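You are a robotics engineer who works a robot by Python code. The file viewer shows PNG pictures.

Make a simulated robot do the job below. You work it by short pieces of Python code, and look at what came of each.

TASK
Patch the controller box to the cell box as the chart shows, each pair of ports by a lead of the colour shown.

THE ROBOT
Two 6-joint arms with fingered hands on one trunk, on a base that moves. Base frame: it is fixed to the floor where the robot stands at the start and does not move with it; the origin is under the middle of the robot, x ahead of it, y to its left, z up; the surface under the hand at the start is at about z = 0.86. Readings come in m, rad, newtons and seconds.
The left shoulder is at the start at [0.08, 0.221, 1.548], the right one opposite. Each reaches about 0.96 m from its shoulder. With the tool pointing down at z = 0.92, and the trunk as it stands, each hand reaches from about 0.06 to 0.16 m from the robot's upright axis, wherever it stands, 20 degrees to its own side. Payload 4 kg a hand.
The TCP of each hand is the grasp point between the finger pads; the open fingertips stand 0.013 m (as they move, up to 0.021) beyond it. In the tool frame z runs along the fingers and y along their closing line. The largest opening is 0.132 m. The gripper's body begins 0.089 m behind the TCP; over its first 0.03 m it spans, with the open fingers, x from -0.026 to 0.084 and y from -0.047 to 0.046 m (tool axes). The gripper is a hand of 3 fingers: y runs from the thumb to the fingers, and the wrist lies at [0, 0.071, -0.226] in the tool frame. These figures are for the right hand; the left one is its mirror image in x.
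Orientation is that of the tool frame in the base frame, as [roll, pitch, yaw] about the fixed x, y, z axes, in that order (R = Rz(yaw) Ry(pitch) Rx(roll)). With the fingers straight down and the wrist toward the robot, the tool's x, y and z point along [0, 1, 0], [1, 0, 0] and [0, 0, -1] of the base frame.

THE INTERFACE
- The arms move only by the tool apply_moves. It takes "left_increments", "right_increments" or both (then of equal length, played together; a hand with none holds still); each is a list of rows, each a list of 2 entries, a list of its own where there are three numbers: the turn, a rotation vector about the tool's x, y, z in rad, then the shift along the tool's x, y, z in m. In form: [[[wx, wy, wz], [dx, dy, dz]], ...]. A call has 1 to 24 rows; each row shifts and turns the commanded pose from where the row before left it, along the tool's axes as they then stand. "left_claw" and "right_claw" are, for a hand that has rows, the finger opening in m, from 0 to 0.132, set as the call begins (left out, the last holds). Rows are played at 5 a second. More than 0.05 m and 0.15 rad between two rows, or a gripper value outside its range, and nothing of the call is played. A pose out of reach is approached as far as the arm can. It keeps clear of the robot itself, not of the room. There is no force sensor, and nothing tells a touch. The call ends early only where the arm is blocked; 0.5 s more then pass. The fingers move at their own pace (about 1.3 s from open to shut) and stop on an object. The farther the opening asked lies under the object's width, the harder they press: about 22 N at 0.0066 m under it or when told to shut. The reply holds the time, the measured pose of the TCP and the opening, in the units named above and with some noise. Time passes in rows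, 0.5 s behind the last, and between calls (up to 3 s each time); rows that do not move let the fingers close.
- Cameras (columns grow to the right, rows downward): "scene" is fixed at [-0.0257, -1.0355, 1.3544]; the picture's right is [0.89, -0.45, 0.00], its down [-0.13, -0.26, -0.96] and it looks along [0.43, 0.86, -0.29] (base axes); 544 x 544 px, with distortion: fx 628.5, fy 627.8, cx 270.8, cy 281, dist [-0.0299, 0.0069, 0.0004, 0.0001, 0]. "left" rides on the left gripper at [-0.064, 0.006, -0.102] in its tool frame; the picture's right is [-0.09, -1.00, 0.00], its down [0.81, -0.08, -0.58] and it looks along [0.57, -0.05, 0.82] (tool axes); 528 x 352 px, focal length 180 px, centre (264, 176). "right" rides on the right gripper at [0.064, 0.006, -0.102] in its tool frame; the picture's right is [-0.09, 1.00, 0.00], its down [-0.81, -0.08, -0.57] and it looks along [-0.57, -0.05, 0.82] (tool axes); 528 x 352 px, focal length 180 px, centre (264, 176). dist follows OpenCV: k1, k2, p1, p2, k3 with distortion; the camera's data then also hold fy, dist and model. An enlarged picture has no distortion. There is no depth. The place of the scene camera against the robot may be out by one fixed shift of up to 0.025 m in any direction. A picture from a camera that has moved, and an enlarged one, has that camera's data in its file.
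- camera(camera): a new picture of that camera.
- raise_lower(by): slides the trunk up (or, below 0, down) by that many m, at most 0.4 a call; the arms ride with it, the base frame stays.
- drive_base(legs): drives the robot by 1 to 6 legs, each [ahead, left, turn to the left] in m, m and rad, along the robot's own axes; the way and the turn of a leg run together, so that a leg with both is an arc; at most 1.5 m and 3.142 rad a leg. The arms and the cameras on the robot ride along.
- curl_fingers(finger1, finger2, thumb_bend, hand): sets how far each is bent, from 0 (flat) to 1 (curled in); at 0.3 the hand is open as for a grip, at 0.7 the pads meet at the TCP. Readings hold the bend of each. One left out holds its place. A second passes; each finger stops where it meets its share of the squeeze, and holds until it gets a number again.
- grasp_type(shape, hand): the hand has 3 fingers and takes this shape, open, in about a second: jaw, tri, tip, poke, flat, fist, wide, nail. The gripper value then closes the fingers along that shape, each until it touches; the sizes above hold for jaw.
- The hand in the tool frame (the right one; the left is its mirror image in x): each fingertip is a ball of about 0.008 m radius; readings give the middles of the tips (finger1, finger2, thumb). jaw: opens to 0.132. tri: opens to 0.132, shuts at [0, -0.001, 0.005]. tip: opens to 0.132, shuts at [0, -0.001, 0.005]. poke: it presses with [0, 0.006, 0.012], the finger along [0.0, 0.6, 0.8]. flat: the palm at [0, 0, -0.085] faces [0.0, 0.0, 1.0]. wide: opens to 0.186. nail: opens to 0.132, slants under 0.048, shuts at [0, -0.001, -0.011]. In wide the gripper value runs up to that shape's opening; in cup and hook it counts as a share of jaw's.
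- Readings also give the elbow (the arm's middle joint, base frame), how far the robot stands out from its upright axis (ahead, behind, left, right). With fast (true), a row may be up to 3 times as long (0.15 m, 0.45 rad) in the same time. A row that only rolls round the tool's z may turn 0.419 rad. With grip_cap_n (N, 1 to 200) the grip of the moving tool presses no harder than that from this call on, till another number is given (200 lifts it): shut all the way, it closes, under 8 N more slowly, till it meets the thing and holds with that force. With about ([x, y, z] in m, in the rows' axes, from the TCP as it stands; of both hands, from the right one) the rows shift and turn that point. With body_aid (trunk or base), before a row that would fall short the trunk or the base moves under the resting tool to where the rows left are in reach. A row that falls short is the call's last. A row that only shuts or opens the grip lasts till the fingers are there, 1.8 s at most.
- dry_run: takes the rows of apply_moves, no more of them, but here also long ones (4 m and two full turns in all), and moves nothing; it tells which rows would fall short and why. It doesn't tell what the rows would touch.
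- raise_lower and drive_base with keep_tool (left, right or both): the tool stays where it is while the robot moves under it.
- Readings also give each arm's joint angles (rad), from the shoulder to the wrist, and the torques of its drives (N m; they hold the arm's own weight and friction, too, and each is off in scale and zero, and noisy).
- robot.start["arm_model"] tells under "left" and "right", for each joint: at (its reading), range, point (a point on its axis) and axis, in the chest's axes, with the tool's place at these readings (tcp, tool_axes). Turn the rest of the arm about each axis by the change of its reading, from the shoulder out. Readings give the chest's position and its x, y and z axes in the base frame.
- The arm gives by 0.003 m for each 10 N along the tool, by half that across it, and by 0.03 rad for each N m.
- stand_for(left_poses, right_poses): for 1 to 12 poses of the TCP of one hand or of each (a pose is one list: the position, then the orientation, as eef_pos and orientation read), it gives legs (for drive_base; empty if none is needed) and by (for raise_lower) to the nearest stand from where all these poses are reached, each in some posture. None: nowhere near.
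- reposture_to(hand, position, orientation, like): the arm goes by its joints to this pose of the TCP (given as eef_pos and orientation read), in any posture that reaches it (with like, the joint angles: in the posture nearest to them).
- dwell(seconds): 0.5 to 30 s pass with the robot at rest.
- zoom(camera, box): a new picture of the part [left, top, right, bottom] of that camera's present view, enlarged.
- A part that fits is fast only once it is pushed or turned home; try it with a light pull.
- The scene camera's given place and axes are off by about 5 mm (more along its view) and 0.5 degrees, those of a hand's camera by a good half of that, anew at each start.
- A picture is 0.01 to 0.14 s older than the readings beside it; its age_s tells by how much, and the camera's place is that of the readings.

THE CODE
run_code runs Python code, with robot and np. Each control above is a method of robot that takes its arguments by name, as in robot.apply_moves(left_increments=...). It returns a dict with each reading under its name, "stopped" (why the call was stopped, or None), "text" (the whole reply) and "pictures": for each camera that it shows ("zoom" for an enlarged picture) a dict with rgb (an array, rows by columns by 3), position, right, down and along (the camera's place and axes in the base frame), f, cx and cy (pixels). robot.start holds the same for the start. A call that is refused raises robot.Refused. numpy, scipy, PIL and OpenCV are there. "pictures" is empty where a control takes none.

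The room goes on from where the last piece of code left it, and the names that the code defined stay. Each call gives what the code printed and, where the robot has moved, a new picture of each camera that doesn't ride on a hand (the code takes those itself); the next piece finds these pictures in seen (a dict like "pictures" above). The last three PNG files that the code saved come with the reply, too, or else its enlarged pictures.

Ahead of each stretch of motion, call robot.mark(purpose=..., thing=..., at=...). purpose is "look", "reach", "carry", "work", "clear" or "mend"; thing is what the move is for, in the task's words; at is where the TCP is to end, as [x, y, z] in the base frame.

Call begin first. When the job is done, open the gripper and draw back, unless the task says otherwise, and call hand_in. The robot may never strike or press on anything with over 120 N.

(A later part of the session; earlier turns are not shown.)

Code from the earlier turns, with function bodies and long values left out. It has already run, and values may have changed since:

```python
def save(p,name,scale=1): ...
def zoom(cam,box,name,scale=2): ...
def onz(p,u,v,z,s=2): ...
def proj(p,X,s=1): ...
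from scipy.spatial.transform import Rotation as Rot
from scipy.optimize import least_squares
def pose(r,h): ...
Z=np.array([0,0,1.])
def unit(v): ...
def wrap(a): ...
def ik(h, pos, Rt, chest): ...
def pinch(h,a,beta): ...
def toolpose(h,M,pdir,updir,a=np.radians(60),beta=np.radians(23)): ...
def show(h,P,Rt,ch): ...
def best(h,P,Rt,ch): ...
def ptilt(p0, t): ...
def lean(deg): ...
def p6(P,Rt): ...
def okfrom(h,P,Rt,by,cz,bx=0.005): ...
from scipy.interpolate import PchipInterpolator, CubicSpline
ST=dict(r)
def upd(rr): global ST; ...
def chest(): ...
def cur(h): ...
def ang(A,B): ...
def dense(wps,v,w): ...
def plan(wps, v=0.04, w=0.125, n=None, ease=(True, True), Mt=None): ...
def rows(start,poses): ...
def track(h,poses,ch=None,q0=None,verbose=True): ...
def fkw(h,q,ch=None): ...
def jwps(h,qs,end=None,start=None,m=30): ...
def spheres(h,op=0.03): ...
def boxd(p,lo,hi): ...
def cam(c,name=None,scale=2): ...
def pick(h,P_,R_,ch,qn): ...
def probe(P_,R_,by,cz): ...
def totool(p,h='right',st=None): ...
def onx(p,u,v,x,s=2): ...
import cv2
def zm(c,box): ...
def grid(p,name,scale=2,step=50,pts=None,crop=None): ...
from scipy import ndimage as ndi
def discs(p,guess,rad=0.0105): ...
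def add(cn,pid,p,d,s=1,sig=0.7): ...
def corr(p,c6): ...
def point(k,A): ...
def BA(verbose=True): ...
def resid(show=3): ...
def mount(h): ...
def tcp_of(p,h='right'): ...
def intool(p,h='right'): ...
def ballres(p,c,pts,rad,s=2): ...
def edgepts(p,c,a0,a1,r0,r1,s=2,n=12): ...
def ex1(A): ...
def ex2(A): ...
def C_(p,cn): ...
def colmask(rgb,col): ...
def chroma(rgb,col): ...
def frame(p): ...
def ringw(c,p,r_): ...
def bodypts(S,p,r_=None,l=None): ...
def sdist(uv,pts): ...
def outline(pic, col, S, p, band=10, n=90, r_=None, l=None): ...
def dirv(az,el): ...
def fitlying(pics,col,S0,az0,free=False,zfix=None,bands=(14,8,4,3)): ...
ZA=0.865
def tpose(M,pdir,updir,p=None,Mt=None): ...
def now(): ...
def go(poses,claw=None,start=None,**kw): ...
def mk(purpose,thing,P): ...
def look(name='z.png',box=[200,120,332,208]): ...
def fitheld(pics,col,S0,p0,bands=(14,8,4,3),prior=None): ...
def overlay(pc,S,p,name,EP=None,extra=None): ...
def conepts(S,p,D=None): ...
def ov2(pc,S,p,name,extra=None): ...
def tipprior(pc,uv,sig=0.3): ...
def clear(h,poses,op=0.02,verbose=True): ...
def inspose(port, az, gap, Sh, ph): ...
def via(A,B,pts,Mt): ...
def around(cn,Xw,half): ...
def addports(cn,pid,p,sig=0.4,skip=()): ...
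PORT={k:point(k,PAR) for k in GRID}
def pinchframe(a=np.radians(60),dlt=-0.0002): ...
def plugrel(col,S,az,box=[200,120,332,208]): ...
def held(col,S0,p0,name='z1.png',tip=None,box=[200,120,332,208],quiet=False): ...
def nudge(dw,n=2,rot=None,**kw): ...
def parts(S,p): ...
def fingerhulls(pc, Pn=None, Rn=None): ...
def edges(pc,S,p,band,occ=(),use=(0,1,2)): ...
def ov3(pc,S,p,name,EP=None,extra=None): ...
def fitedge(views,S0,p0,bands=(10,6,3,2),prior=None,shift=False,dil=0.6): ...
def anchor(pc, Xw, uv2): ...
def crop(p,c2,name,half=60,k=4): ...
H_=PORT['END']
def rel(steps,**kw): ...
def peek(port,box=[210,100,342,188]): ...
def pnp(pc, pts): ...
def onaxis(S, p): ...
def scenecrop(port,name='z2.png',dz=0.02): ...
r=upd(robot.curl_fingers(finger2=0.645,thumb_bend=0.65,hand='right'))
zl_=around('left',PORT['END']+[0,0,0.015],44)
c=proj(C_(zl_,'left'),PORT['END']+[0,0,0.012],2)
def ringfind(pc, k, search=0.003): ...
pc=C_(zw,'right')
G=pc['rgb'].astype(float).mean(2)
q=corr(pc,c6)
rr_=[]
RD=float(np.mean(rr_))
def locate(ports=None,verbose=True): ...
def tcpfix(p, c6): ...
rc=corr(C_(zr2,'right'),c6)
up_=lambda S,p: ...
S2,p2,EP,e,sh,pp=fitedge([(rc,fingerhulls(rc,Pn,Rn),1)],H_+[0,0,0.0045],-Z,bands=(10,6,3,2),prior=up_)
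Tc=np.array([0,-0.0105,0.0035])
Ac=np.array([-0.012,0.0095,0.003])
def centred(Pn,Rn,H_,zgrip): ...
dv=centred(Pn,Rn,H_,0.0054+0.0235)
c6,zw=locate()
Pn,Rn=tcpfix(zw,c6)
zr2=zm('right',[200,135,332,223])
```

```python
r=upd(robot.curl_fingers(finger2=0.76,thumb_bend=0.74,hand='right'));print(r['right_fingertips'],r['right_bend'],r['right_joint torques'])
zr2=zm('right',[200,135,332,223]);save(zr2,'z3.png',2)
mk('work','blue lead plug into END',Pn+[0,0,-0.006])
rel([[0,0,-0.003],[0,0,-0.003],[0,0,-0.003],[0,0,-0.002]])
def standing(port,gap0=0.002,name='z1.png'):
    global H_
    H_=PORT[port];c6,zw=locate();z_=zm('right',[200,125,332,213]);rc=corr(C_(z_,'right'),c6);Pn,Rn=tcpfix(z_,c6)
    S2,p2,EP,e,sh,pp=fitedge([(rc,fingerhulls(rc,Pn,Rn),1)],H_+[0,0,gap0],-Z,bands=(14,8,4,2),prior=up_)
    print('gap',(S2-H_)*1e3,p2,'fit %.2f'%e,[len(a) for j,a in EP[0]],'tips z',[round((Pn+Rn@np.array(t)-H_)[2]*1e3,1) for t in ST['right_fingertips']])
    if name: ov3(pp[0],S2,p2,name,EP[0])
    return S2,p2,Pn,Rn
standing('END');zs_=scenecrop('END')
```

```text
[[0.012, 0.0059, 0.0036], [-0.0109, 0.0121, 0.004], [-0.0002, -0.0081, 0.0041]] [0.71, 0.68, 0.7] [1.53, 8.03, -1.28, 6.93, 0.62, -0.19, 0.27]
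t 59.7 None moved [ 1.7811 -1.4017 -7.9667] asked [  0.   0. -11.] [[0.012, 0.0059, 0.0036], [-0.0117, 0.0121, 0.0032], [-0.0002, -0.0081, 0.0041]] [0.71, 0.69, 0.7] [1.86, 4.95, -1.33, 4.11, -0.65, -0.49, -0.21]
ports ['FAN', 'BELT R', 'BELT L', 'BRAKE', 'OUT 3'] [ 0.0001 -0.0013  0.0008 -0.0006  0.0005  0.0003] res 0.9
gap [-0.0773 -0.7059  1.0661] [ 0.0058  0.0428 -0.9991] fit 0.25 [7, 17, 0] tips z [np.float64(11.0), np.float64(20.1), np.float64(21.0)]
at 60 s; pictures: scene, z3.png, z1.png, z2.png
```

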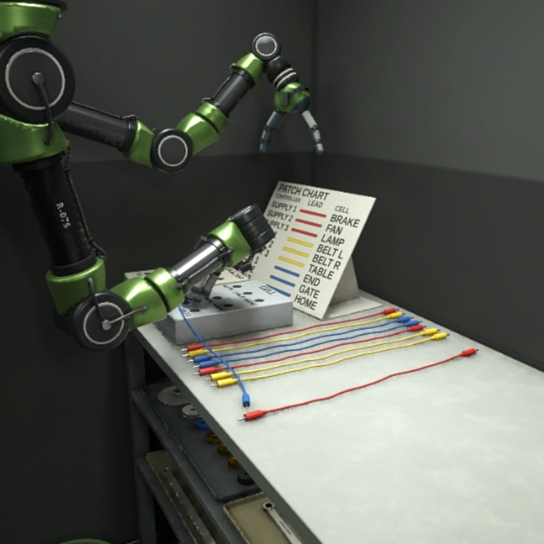

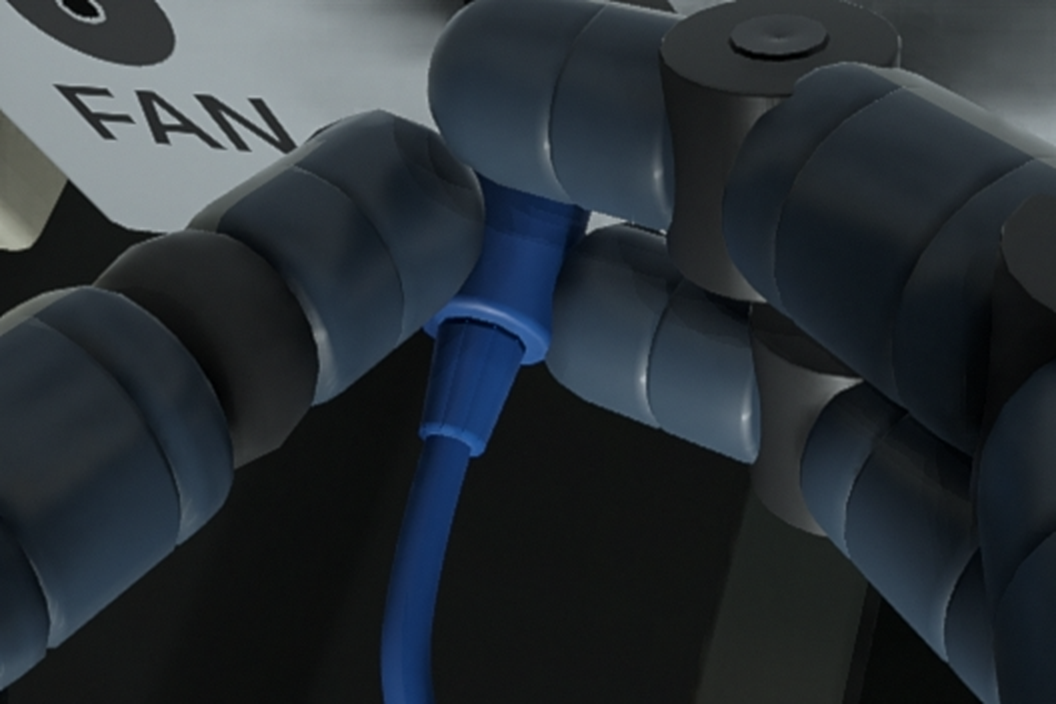

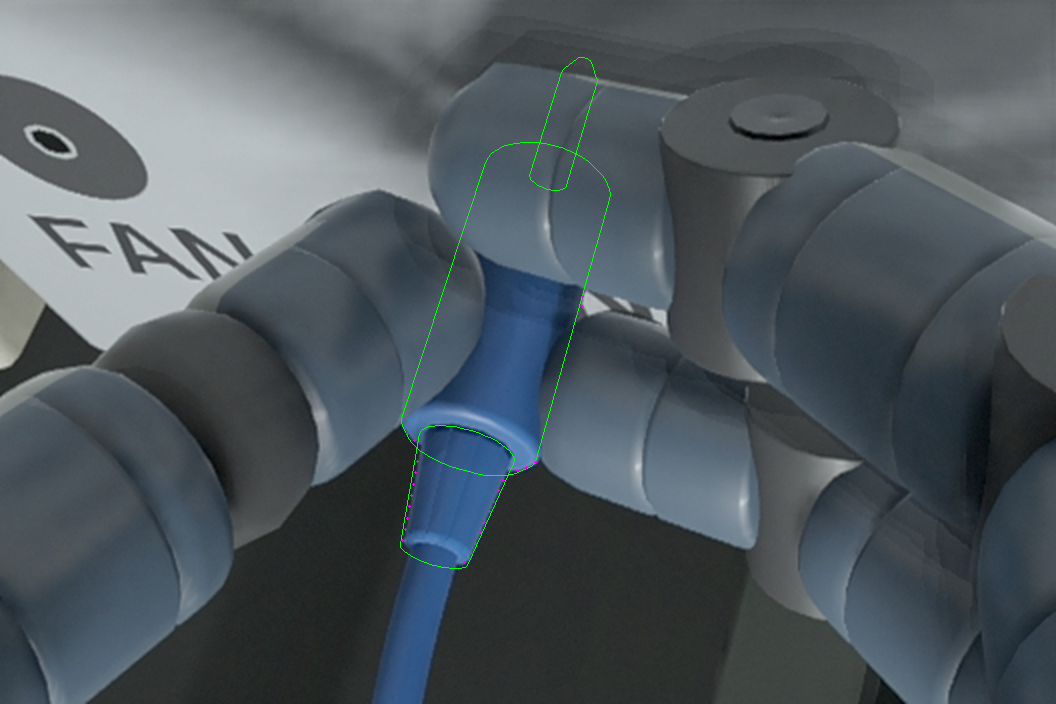

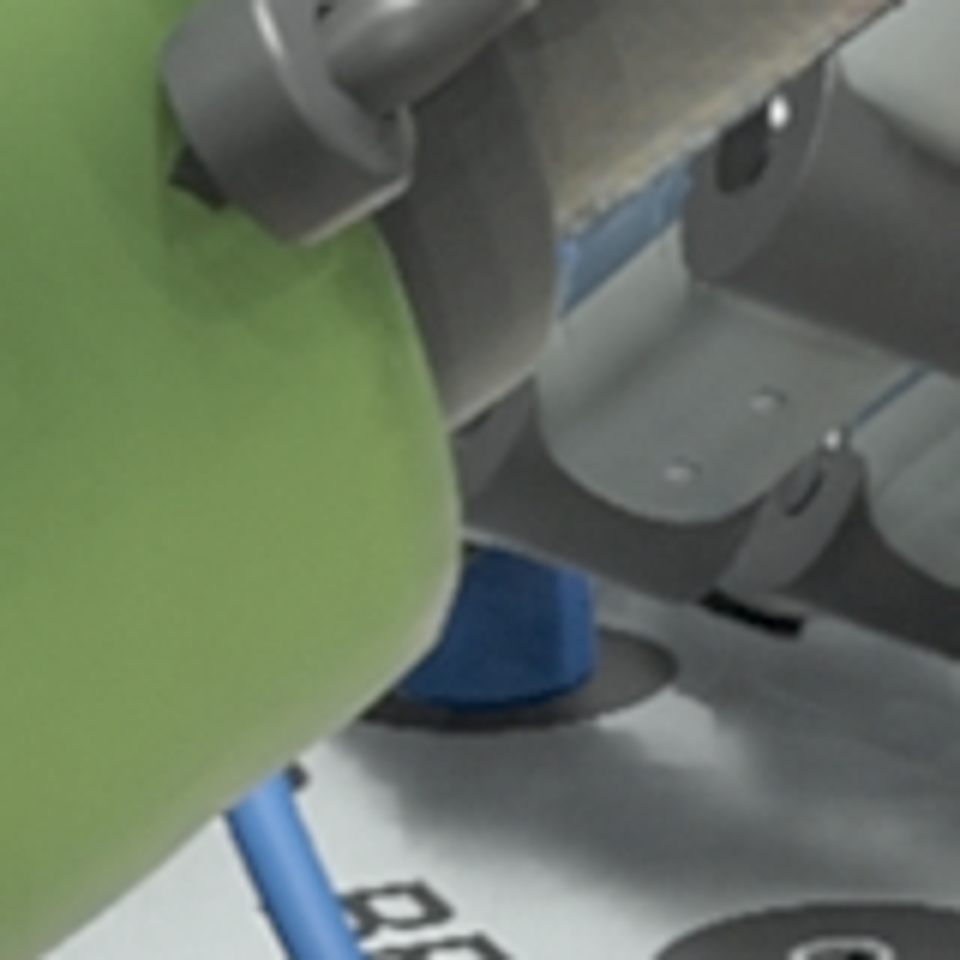

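```python
rel([[0,0,0.003],[0,0,0.0025]])
standing('END',0.0);zs_=scenecrop('END')
```

```text
t 60.3 None moved [1.0939 0.3216 0.7453] asked [0.  0.  5.5] [[0.012, 0.0059, 0.0036], [-0.0117, 0.0121, 0.0032], [-0.0002, -0.0081, 0.0041]] [0.71, 0.69, 0.7] [0.66, 7.92, -1.23, 7.39, 0.86, -0.41, 0.45]
ports ['FAN', 'BELT R', 'BELT L', 'BRAKE', 'OUT 3'] [ 0.0004 -0.0004  0.0016 -0.0007  0.0016  0.0007] res 0.9
gap [-0.0417 -0.4271 -0.1646] [ 0.0321  0.0368 -0.9988] fit 0.15 [3, 17, 3] tips z [np.float64(12.0), np.float64(21.1), np.float64(22.0)]
at 60 s; pictures: scene, z1.png, z2.png
```

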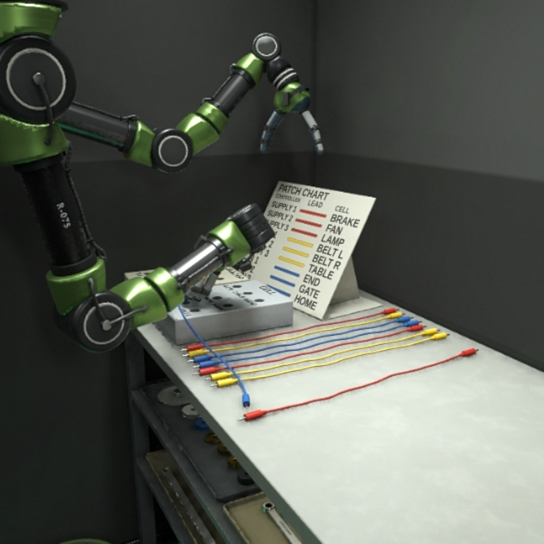

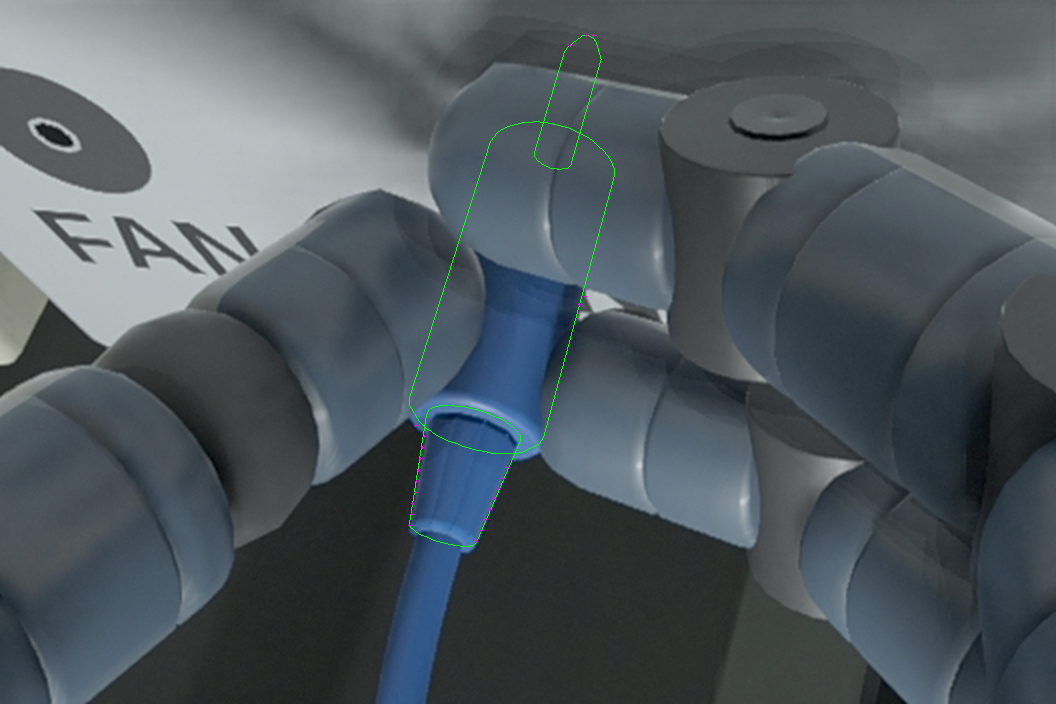

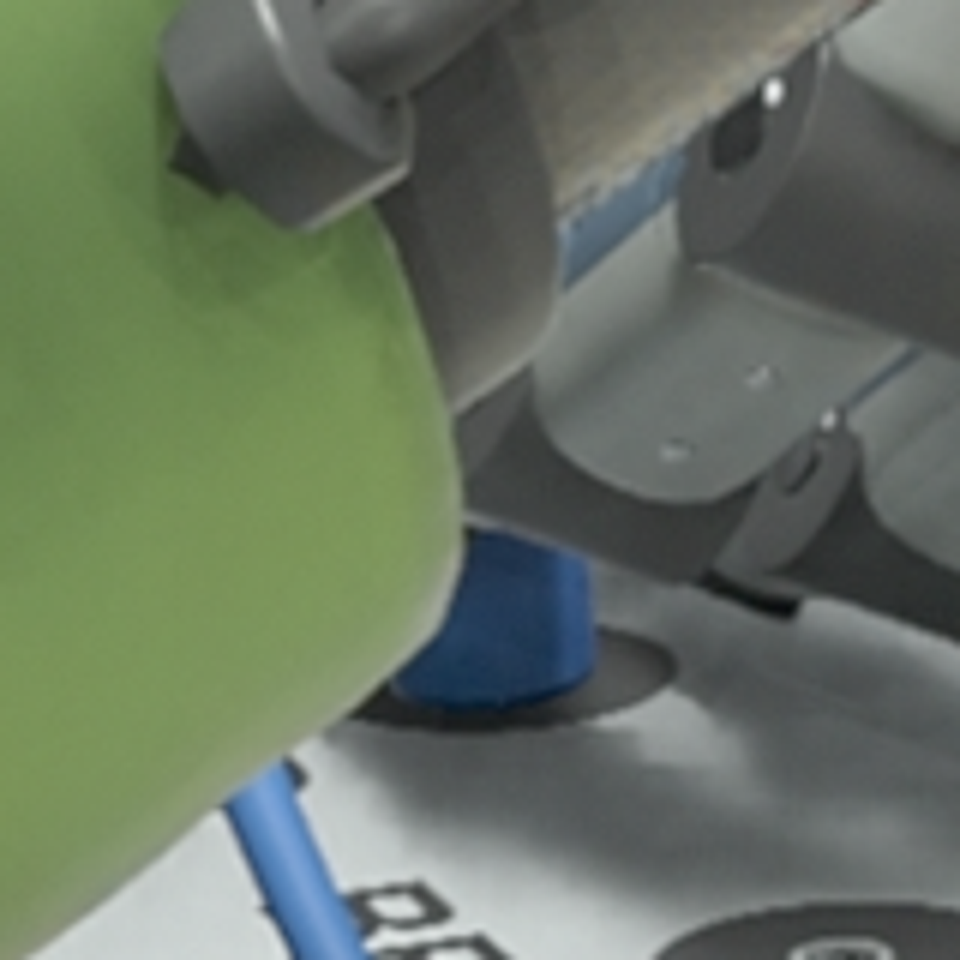

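```python
rel([[0,0,0.0028]])
standing('END',0.0);zs_=scenecrop('END')
```

```text
t 60.8 None moved [-0.9327  1.1718  0.8382] asked [0.  0.  2.8] [[0.012, 0.0059, 0.0036], [-0.0117, 0.0121, 0.0032], [0.001, -0.0069, 0.0042]] [0.71, 0.68, 0.7] [0.88, 10.47, -1.08, 8.04, 1.38, -0.06, 0.59]
ports ['FAN', 'BELT R', 'BELT L', 'BRAKE', 'OUT 3'] [ 0.0012 -0.0007  0.0005 -0.0004  0.0002  0.0006] res 0.8
gap [-0.0388 -0.1096 -0.6427] [ 0.0068  0.0614 -0.9981] fit 0.14 [1, 17, 3] tips z [np.float64(12.8), np.float64(21.9), np.float64(21.8)]
at 61 s; pictures: scene, z1.png, z2.png
```

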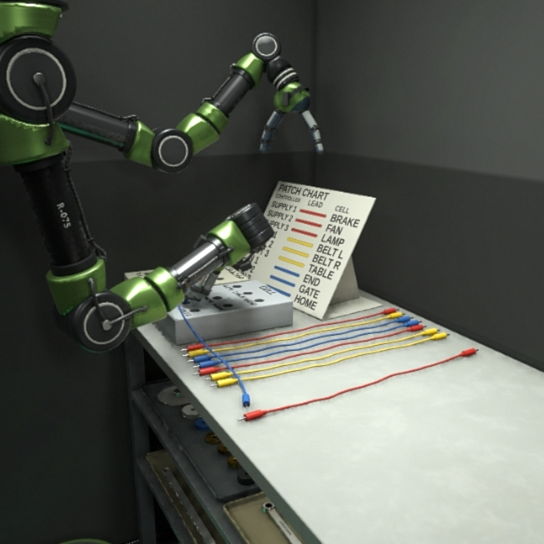

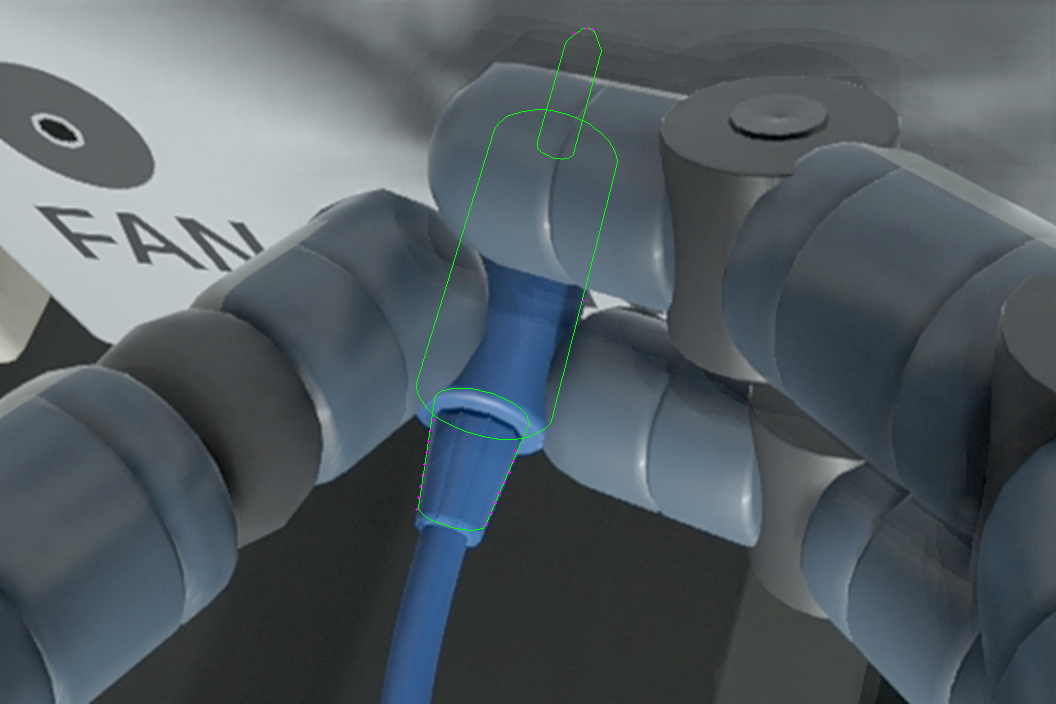

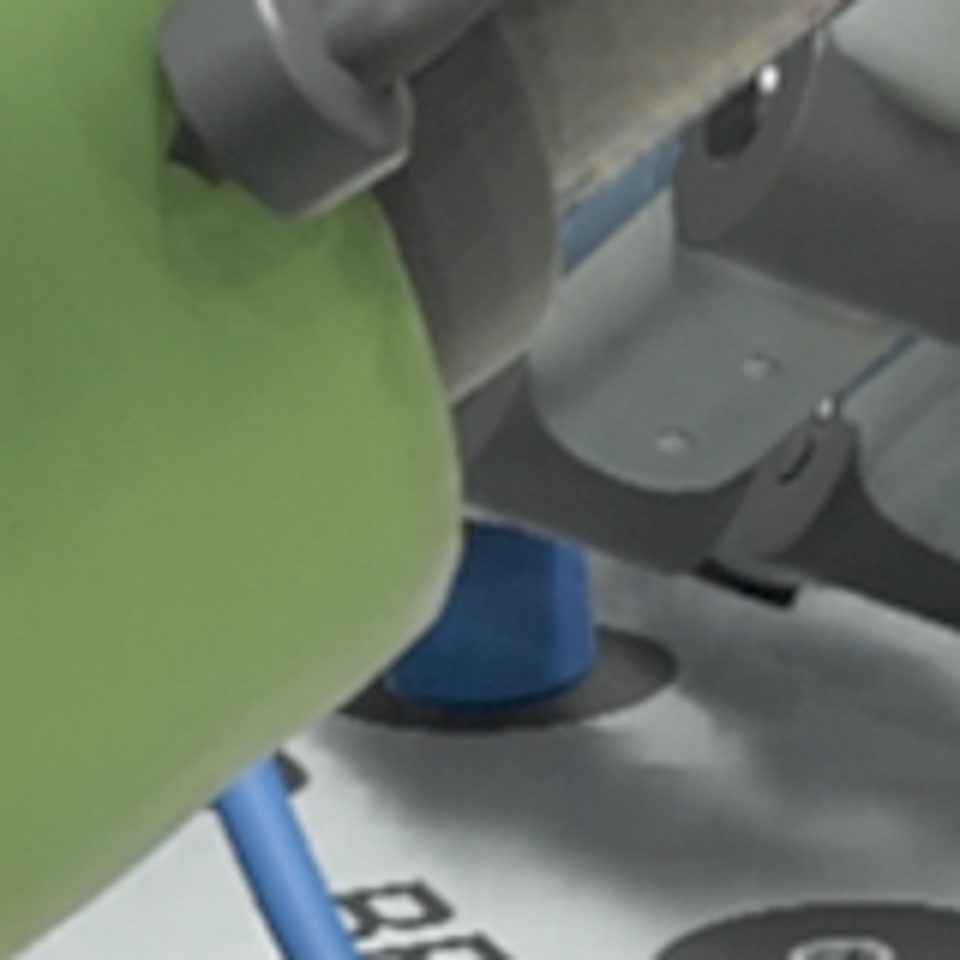

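```python
zs_=zoom('scene',[200,345,291,436],'z2.png')
lp_=robot.camera(camera='left')['pictures']['left']
zl_=around('left',np.array([0.38,-0.16,0.865]),44);save(zl_,'z1.png',2)
```

```text
at 61 s; pictures: z2.png, z1.png
```

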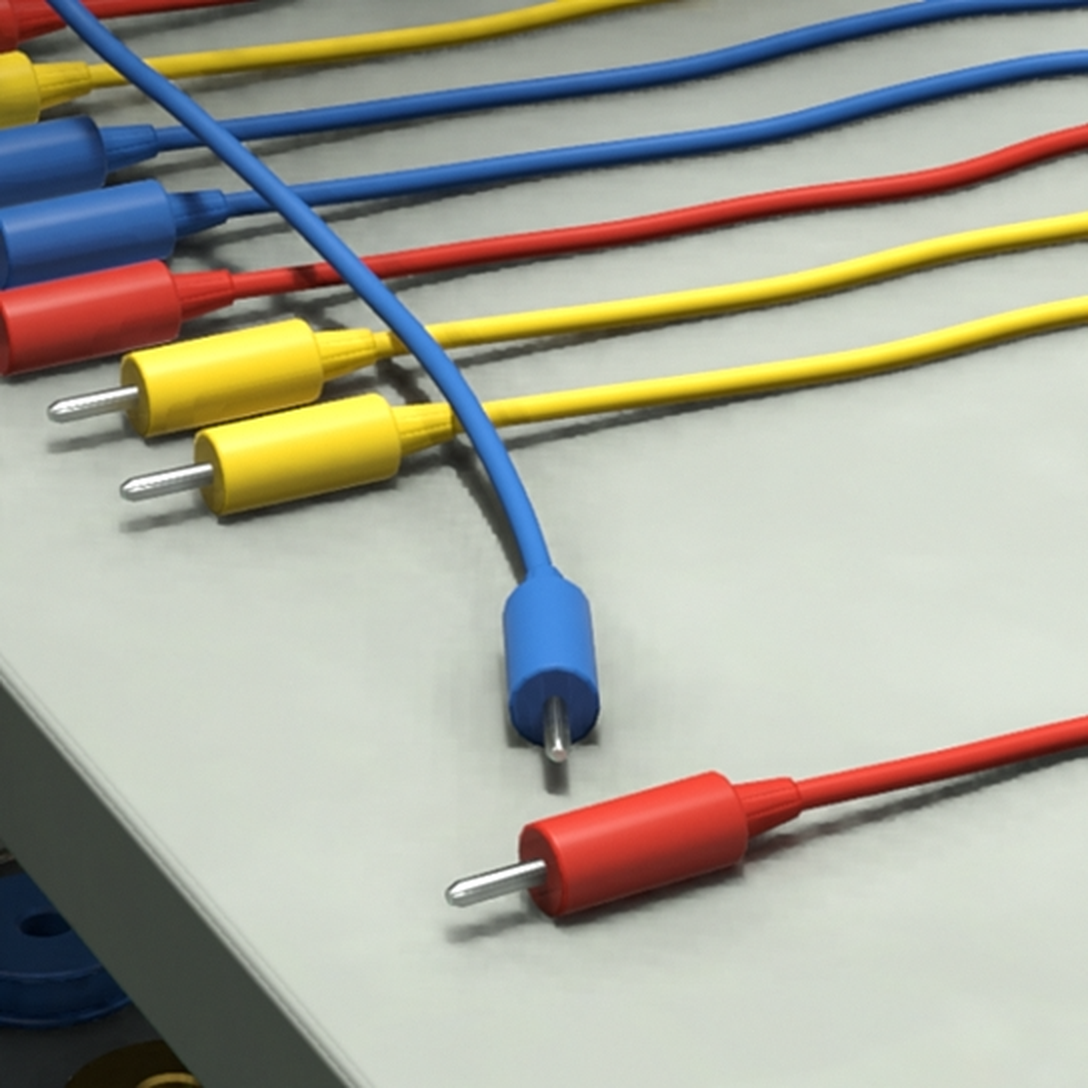

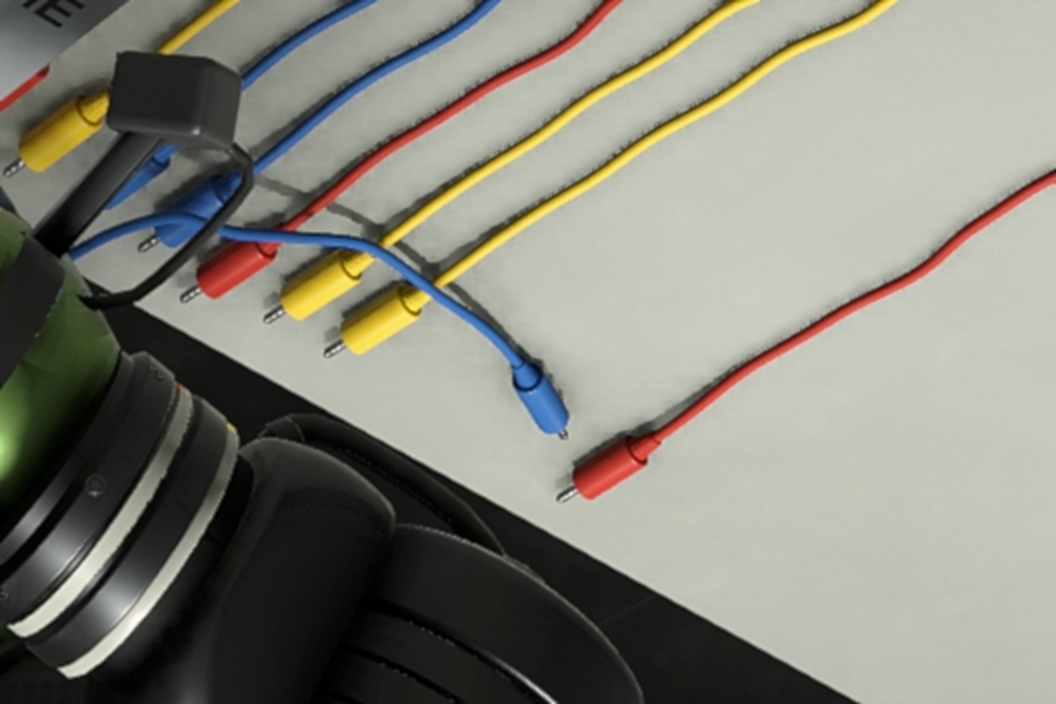

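```python
S0=onz(C_(zs_,'scene'),554,705,ZA)
x,EP,e=fitlying([C_(zs_,'scene'),C_(zl_,'left')],'blue',S0,np.radians(-114));print(S0,x,np.degrees(x[2]),e)
Sn=np.array([x[0],x[1],ZA]);azn=x[2]
Tt=np.array([0,-0.0125,0.0037]);At=np.array([-0.012,0.012,0.004]);pT,upT,latT,MT=pinchframe();print(pT,upT,latT,MT)
GRIP=0.0195
def pregrasp(S,az,h=0.016):
    p=dirv(az,0);Pg,Rg=tpose(S-GRIP*p,p,Z);return Pg+[0,0,h]-0.002*p,Rg
B=pregrasp(Sn,azn)
print(show('right',*B,chest()),ST['right_joint angles'])
A=now();zt=A[1][:,2]
W1=(A[0]-0.035*zt+[0,0,0.005],A[1])
def jpath(A,W,B,qs_extra=None):
    pass
ps=plan([A]+via(W1,B,[((0.47,0.11,1.03),0.15),((0.44,-0.04,1.01),0.6),((0.385,-0.16,0.925),0.95)],MT),Mt=MT)
res=track('right',ps);clear('right',ps);print(np.round([x_[0] for x_ in res if x_],2)[::2])
```

```text
[ 0.3598 -0.1985  0.865 ] [ 0.3597 -0.1987 -1.9463  0.865   0.006   0.0282] -111.5143891876541 0.8823736977301024
[0.4532 0.2114 0.866 ] [ 0.7951  0.3433 -0.4999] [-0.4029  0.9151 -0.0125] [-0.0084 -0.0001  0.0051]
[-0.21 -0.21  1.98 -0.88 -1.48  2.9 ] m=0.10 | [-0.21 -0.21  1.98  2.26  1.48 -0.24] m=0.52 [-0.211, 0.096, 0.0, 1.897, 1.169, -1.703, 2.494]
right 21 rows; far: [] min margin -0.07 max step 0.14 end q [-0.21 -0.21  0.    1.98 -0.88 -1.48  2.9 ]
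right clear {'table': (0.014, 20, 2), 'back': (0.319, 4, 8), 'left': (0.3, 0, 2), 'cell': (0.011, 0, 0), 'ctrl': (0.09, 0, 2), 'chart': (0.195, 3, 8)}
[[-0.19  0.12  0.    1.88  1.18 -1.72  2.51]
 [-0.13  0.23  0.    1.94  1.13 -1.83  2.64]
 [-0.08  0.34  0.    1.97  0.97 -1.94  2.7 ]
 [-0.07  0.32  0.    2.08  0.75 -2.02  2.71]
 [-0.1   0.28  0.    2.17  0.49 -2.07  2.68]
 [-0.14  0.23  0.    2.24  0.2  -2.08  2.62]
 [-0.17  0.16  0.    2.28 -0.09 -2.03  2.56]
 [-0.2   0.06  0.    2.27 -0.35 -1.91  2.54]
 [-0.21 -0.06  0.    2.22 -0.58 -1.74  2.6 ]
 [-0.21 -0.17  0.    2.09 -0.8  -1.58  2.77]
 [-0.21 -0.21  0.    1.98 -0.88 -1.48  2.9 ]]
at 61 s; pictures: 391_zoom.png
```

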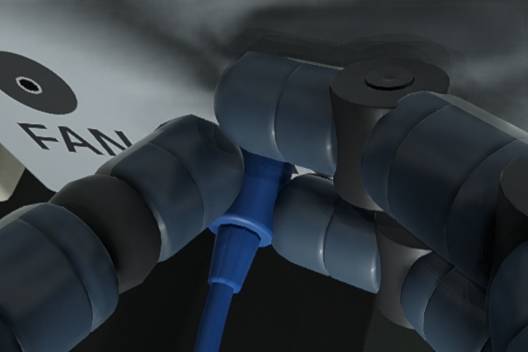

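```python
def ikn(P_,R_,qn,ch=None):
    s=ik('right',P_,R_,ch or chest())
    if not s: return None
    c=[]
    for q,m,D in s:
        q=q.copy();q[[4,6]]=qn[[4,6]]+wrap(q[[4,6]]-qn[[4,6]]);c.append(q)
    return min(c,key=lambda q:np.abs(q-qn).sum())
def armfor(Mw,qw,q0,Mt=None,ch=None):
    # shoulder/elbow angles that put tool point Mt at Mw with the given wrist angles
    Mt=MT if Mt is None else Mt
    def f(x):
        P_,R_=fkw('right',np.array([x[0],x[1],0,x[2],*qw]),ch);return P_+R_@Mt-Mw
    s_=least_squares(f,q0[[0,1,3]],bounds=([-1.8,-1.1,0.25],[1.8,2.1,2.5]))
    if np.abs(s_.fun).max()>0.005: print('armfor misses by',s_.fun)
    return np.array([s_.x[0],s_.x[1],0,s_.x[2],*qw])
def jroute(A,B,vias,qA=None,qB=None,m=6):
    # vias: (point for the pinch, share of the wrist turn); wrist angles run in joint space, the pinch along a smooth curve
    qA=ikn(*A,np.array(ST['right_joint angles'])) if qA is None else qA
    qB=ikn(*B,qA) if qB is None else qB
    Ms=np.array([A[0]+A[1]@MT]+[v[0] for v in vias]+[B[0]+B[1]@MT]);fs=[np.zeros(3)]+[np.ones(3)*v[1] for v in vias]+[np.ones(3)];fs=np.array(fs)
    dq=qB[4:]-qA[4:]
    t=np.r_[0,np.cumsum([max(np.linalg.norm(Ms[i+1]-Ms[i])/0.04,np.abs((fs[i+1]-fs[i])*dq).max()/0.125) for i in range(len(Ms)-1)])]
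    fM=PchipInterpolator(t,Ms);ff=PchipInterpolator(t,fs);q=qA;ps=[];tt=np.linspace(0,t[-1],int(t[-1]*1.5)+4)
    for t_ in tt:
        q=armfor(fM(t_),qA[4:]+dq*ff(t_),q);ps.append(fkw('right',q))
    r0=Rot.from_matrix(A[1]@ps[0][1].T).as_rotvec();r1=Rot.from_matrix(B[1]@ps[-1][1].T).as_rotvec();out=[]
    for (p,R_),t_ in zip(ps,tt):
        u=t_/t[-1];Rn=Rot.from_rotvec(r0*(1-u)+r1*u).as_matrix()@R_;out.append((fM(t_)-Rn@MT,Rn))
    return out
MA=A[0]+A[1]@MT
ps=plan(jroute(A,B,[(MA-0.035*zt+[0,0,0.005],0.0),((0.485,0.10,1.01),0.12),((0.47,-0.05,1.0),0.55),((0.39,-0.165,0.925),0.93)]),Mt=MT)
res=track('right',ps);clear('right',ps);print(np.round([x_[0] for x_ in res if x_],2)[::3])
print(robot.dry_run(right_increments=rows(A,ps)[:24])['text'])
```

```text
right 22 rows; far: [] min margin 0.10 max step 0.13 end q [-0.21 -0.21  0.    1.98 -0.88 -1.48  2.9 ]
right clear {'table': (0.014, 21, 2), 'back': (0.336, 4, 8), 'left': (0.299, 0, 2), 'cell': (0.011, 0, 0), 'ctrl': (0.089, 0, 2), 'chart': (0.201, 0, 8)}
[[-0.2   0.1   0.    1.92  1.17 -1.7   2.49]
 [-0.06  0.15  0.    2.07  1.05 -1.69  2.51]
 [ 0.01  0.11  0.    2.24  0.77 -1.66  2.57]
 [-0.01  0.03  0.    2.37  0.41 -1.62  2.64]
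 [-0.06 -0.03  0.    2.41  0.01 -1.58  2.72]
 [-0.11 -0.11  0.    2.37 -0.37 -1.54  2.8 ]
 [-0.16 -0.19  0.    2.2  -0.72 -1.5   2.86]
 [-0.21 -0.21  0.    1.98 -0.88 -1.48  2.9 ]]
every row is in reach
right fingertips at the last pose, as now bent (base frame): [[0.365, -0.19, 0.903], [0.354, -0.175, 0.886], [0.374, -0.185, 0.889]]
at 61 s; pictures: scene
```

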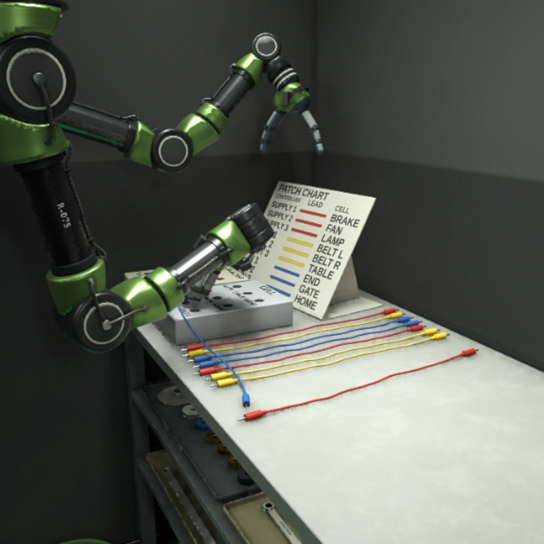

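```python
mk('reach','blue lead, second plug',B[0])
go([A]+ps,claw=0.016,start=A);print(ST['right_fingertips'],ST['right_bend'])
zs_=zoom('scene',[150,230,330,430],'z2.png')
zr,Sn,azn,e,n=plugrel('blue',Sn,azn);print(Sn,np.degrees(azn),e,n)
ov3(C_(zr,'right'),Sn,dirv(azn,0),'z1.png')
```

```text
t 66.6 err [-1.2728 -2.0603  2.4595] mm [ 0.0024  0.0028 -0.0007] w 0.0162 cz 1.3701
[[0.0124, 0.0158, 0.0049], [-0.011, 0.0158, 0.0051], [0.0, -0.0169, 0.004]] [0.65, 0.65, 0.65]
[ 0.3593 -0.198   0.8643] -112.15429294081743 0.1294523371128946 79
at 67 s; pictures: scene, z2.png, z1.png
```

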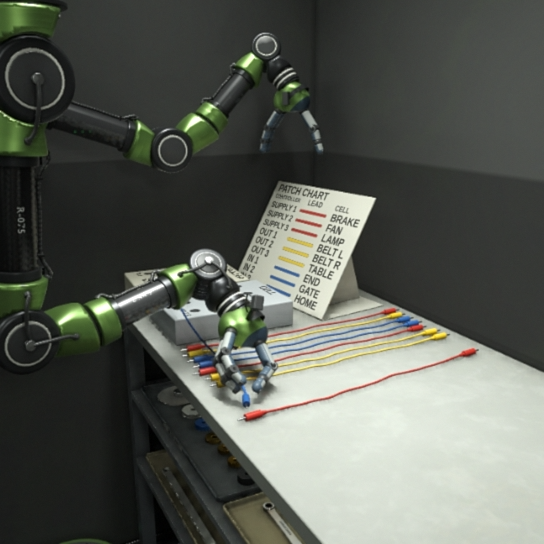

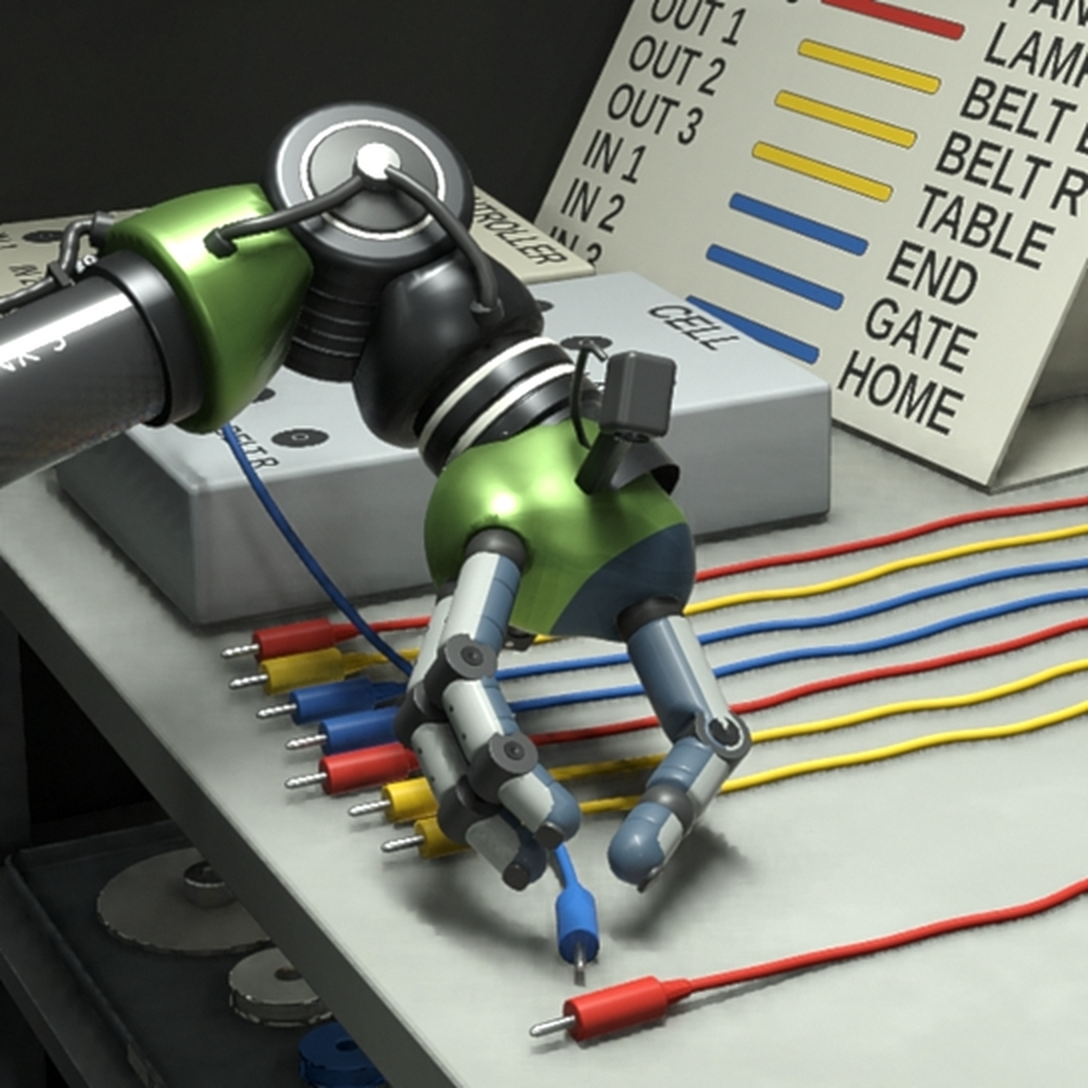

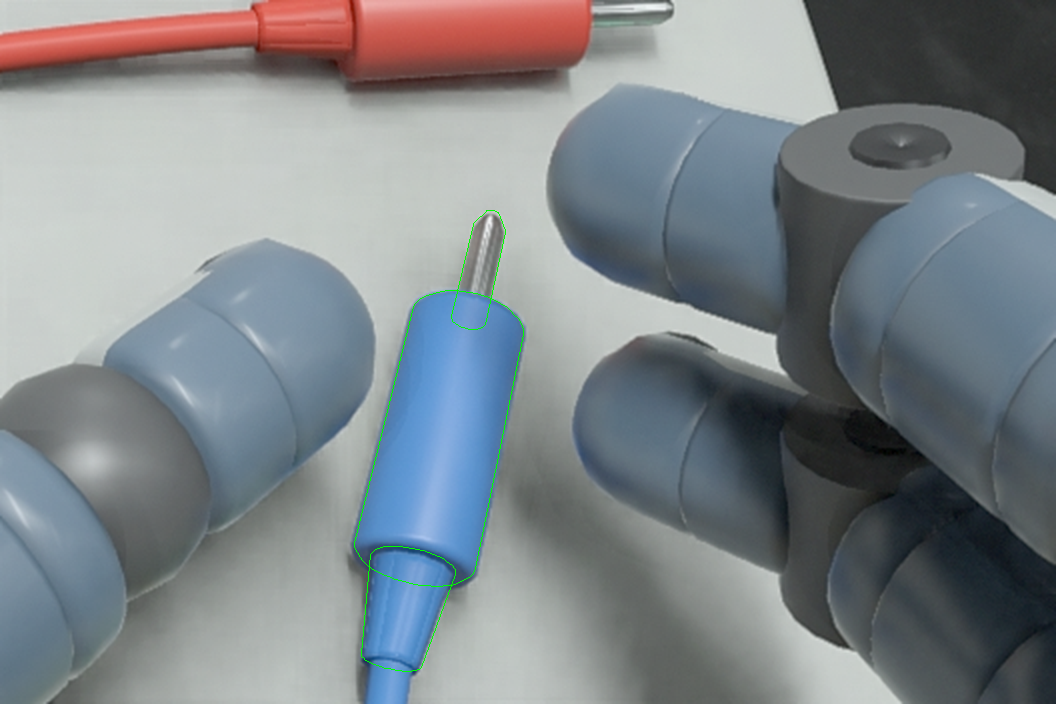

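```python
def descend(col,S,az,press=0.0,claw=0.0125,lat=0.0):
    S=S.copy();S[2]=(S[2]+ZA)/2;p=dirv(az,0)
    Pg,Rg=tpose(S-GRIP*p,p,Z,Mt=MT+upT*press+latT*lat)
    ps=plan([now(),(Pg,Rg)],v=0.008);go(ps,claw=claw,grip_cap_n=6)
    zr,Sb,azb,e,n=plugrel(col,S,az);Pn,Rn=tcp_of(zr)
    d_=Rn.T@(Sb-GRIP*dirv(azb,0)-Pn)-MT
    print('plug vs pinch: along %.1f lat %.1f up %.1f mm, turned %.1f'%(d_@pT*1e3,d_@latT*1e3,d_@upT*1e3,np.degrees(azb-az)),'fit %.2f/%d'%(e,n),ST['right_fingertips'],ST['right_joint torques'])
    return d_@latT,d_@upT,zr
def lightgrip(col):
    r=upd(robot.curl_fingers(finger1=0.625,finger2=0.76,thumb_bend=0.705,hand='right'));print(r['time'],r['right_fingertips'],r['right_bend'],r['right_joint torques'])
    return held(col,MT+GRIP*pT,pT)
print(ST['right_joint torques'])
la,up,zr=descend('blue',Sn,azn,press=0.0005);save(zr,'z2.png',2)
if abs(la)<0.002 and up>-0.0012: Sh,ph,zr=lightgrip('blue')
```

```text
[1.13, 3.67, -1.23, 7.29, -0.75, 0.41, -0.04]
t 68.0 err [ 0.5935 -1.3191  3.6052] mm [-0.0052 -0.0057  0.0036] w 0.011 cz 1.3702
plug vs pinch: along -0.7 lat 0.1 up -0.8 mm, turned -0.1 fit 0.28/69 [[0.0117, 0.0147, 0.006], [-0.0119, 0.0142, 0.0061], [0.0003, -0.014, 0.0046]] [1.0, 2.33, -1.19, 5.91, 0.12, 0.15, 0.34]
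68.9 [[0.0131, 0.0196, 0.005], [-0.0118, 0.0111, 0.003], [0.0003, -0.0135, 0.0053]] [0.63, 0.69, 0.69] [1.68, 2.89, -1.12, 5.72, 0.21, 0.21, 0.31]
S [-0.0003  0.0029  0.0222] p [0.4417 0.2162 0.8707] fit 0.19/69 d 3.1 grip at 18.0/20.0 dist T 15.2 A 13.0
at 69 s; pictures: scene, z2.png, z1.png
```

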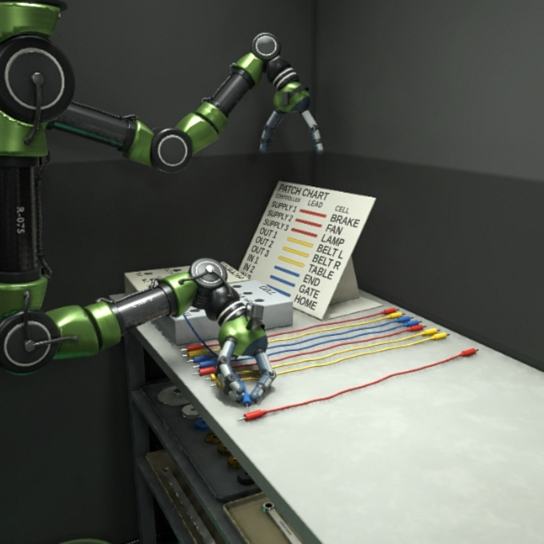

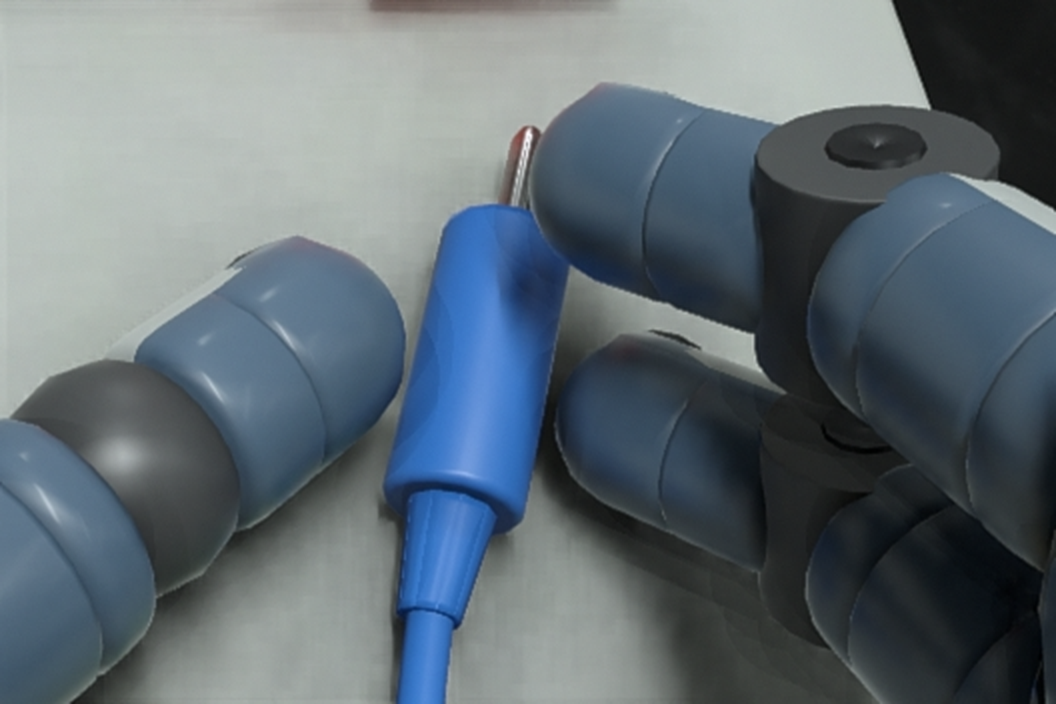

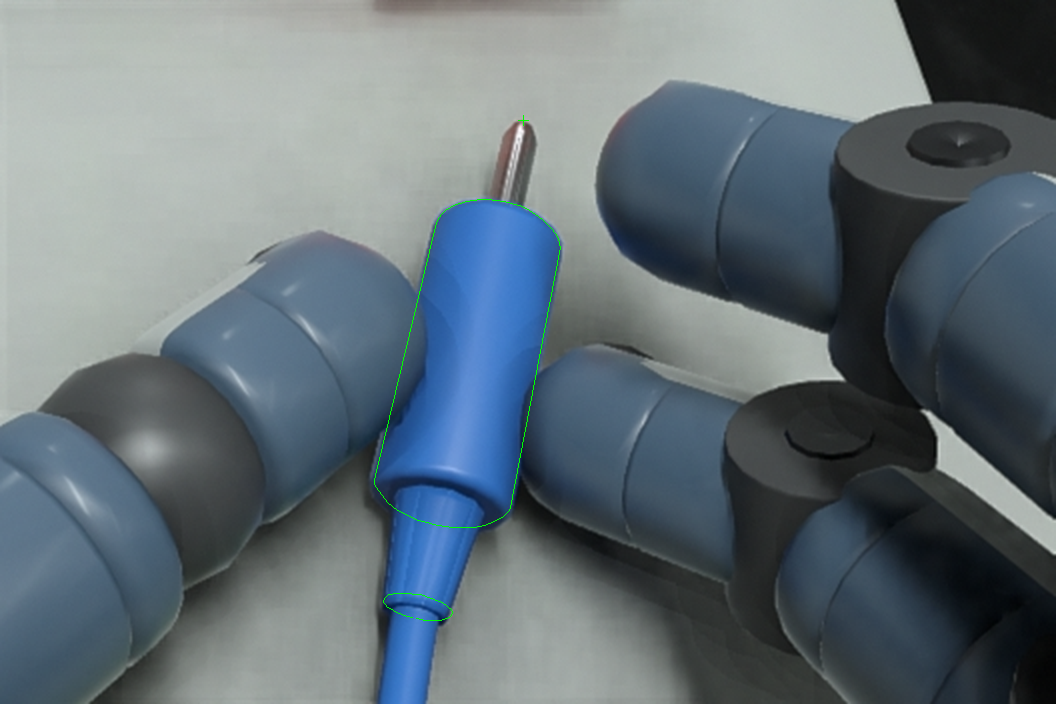

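```python
Pn,Rn=now();mk('carry','blue lead plug to IN 1',Pn+[0,0,0.12])
r=upd(robot.raise_lower(by=0.12));print(r['stopped'],r['time'],r['right_fingertips'],r['right_bend'],r['chest position'])
Sh,ph,zr=held('blue',Sh,ph)
```

```text
None 70.9 [[0.012, 0.0211, 0.005], [-0.0121, 0.0093, 0.0042], [0.0004, -0.0126, 0.0063]] [0.62, 0.7, 0.7] [0.0033, 0.1701, 1.4892]
S [0.0026 0.0053 0.0189] p [0.6174 0.3822 0.6875] fit 0.28/62 d 2.6 grip at 16.8/17.6 dist T 14.2 A 11.6
at 71 s; pictures: scene, z1.png
```

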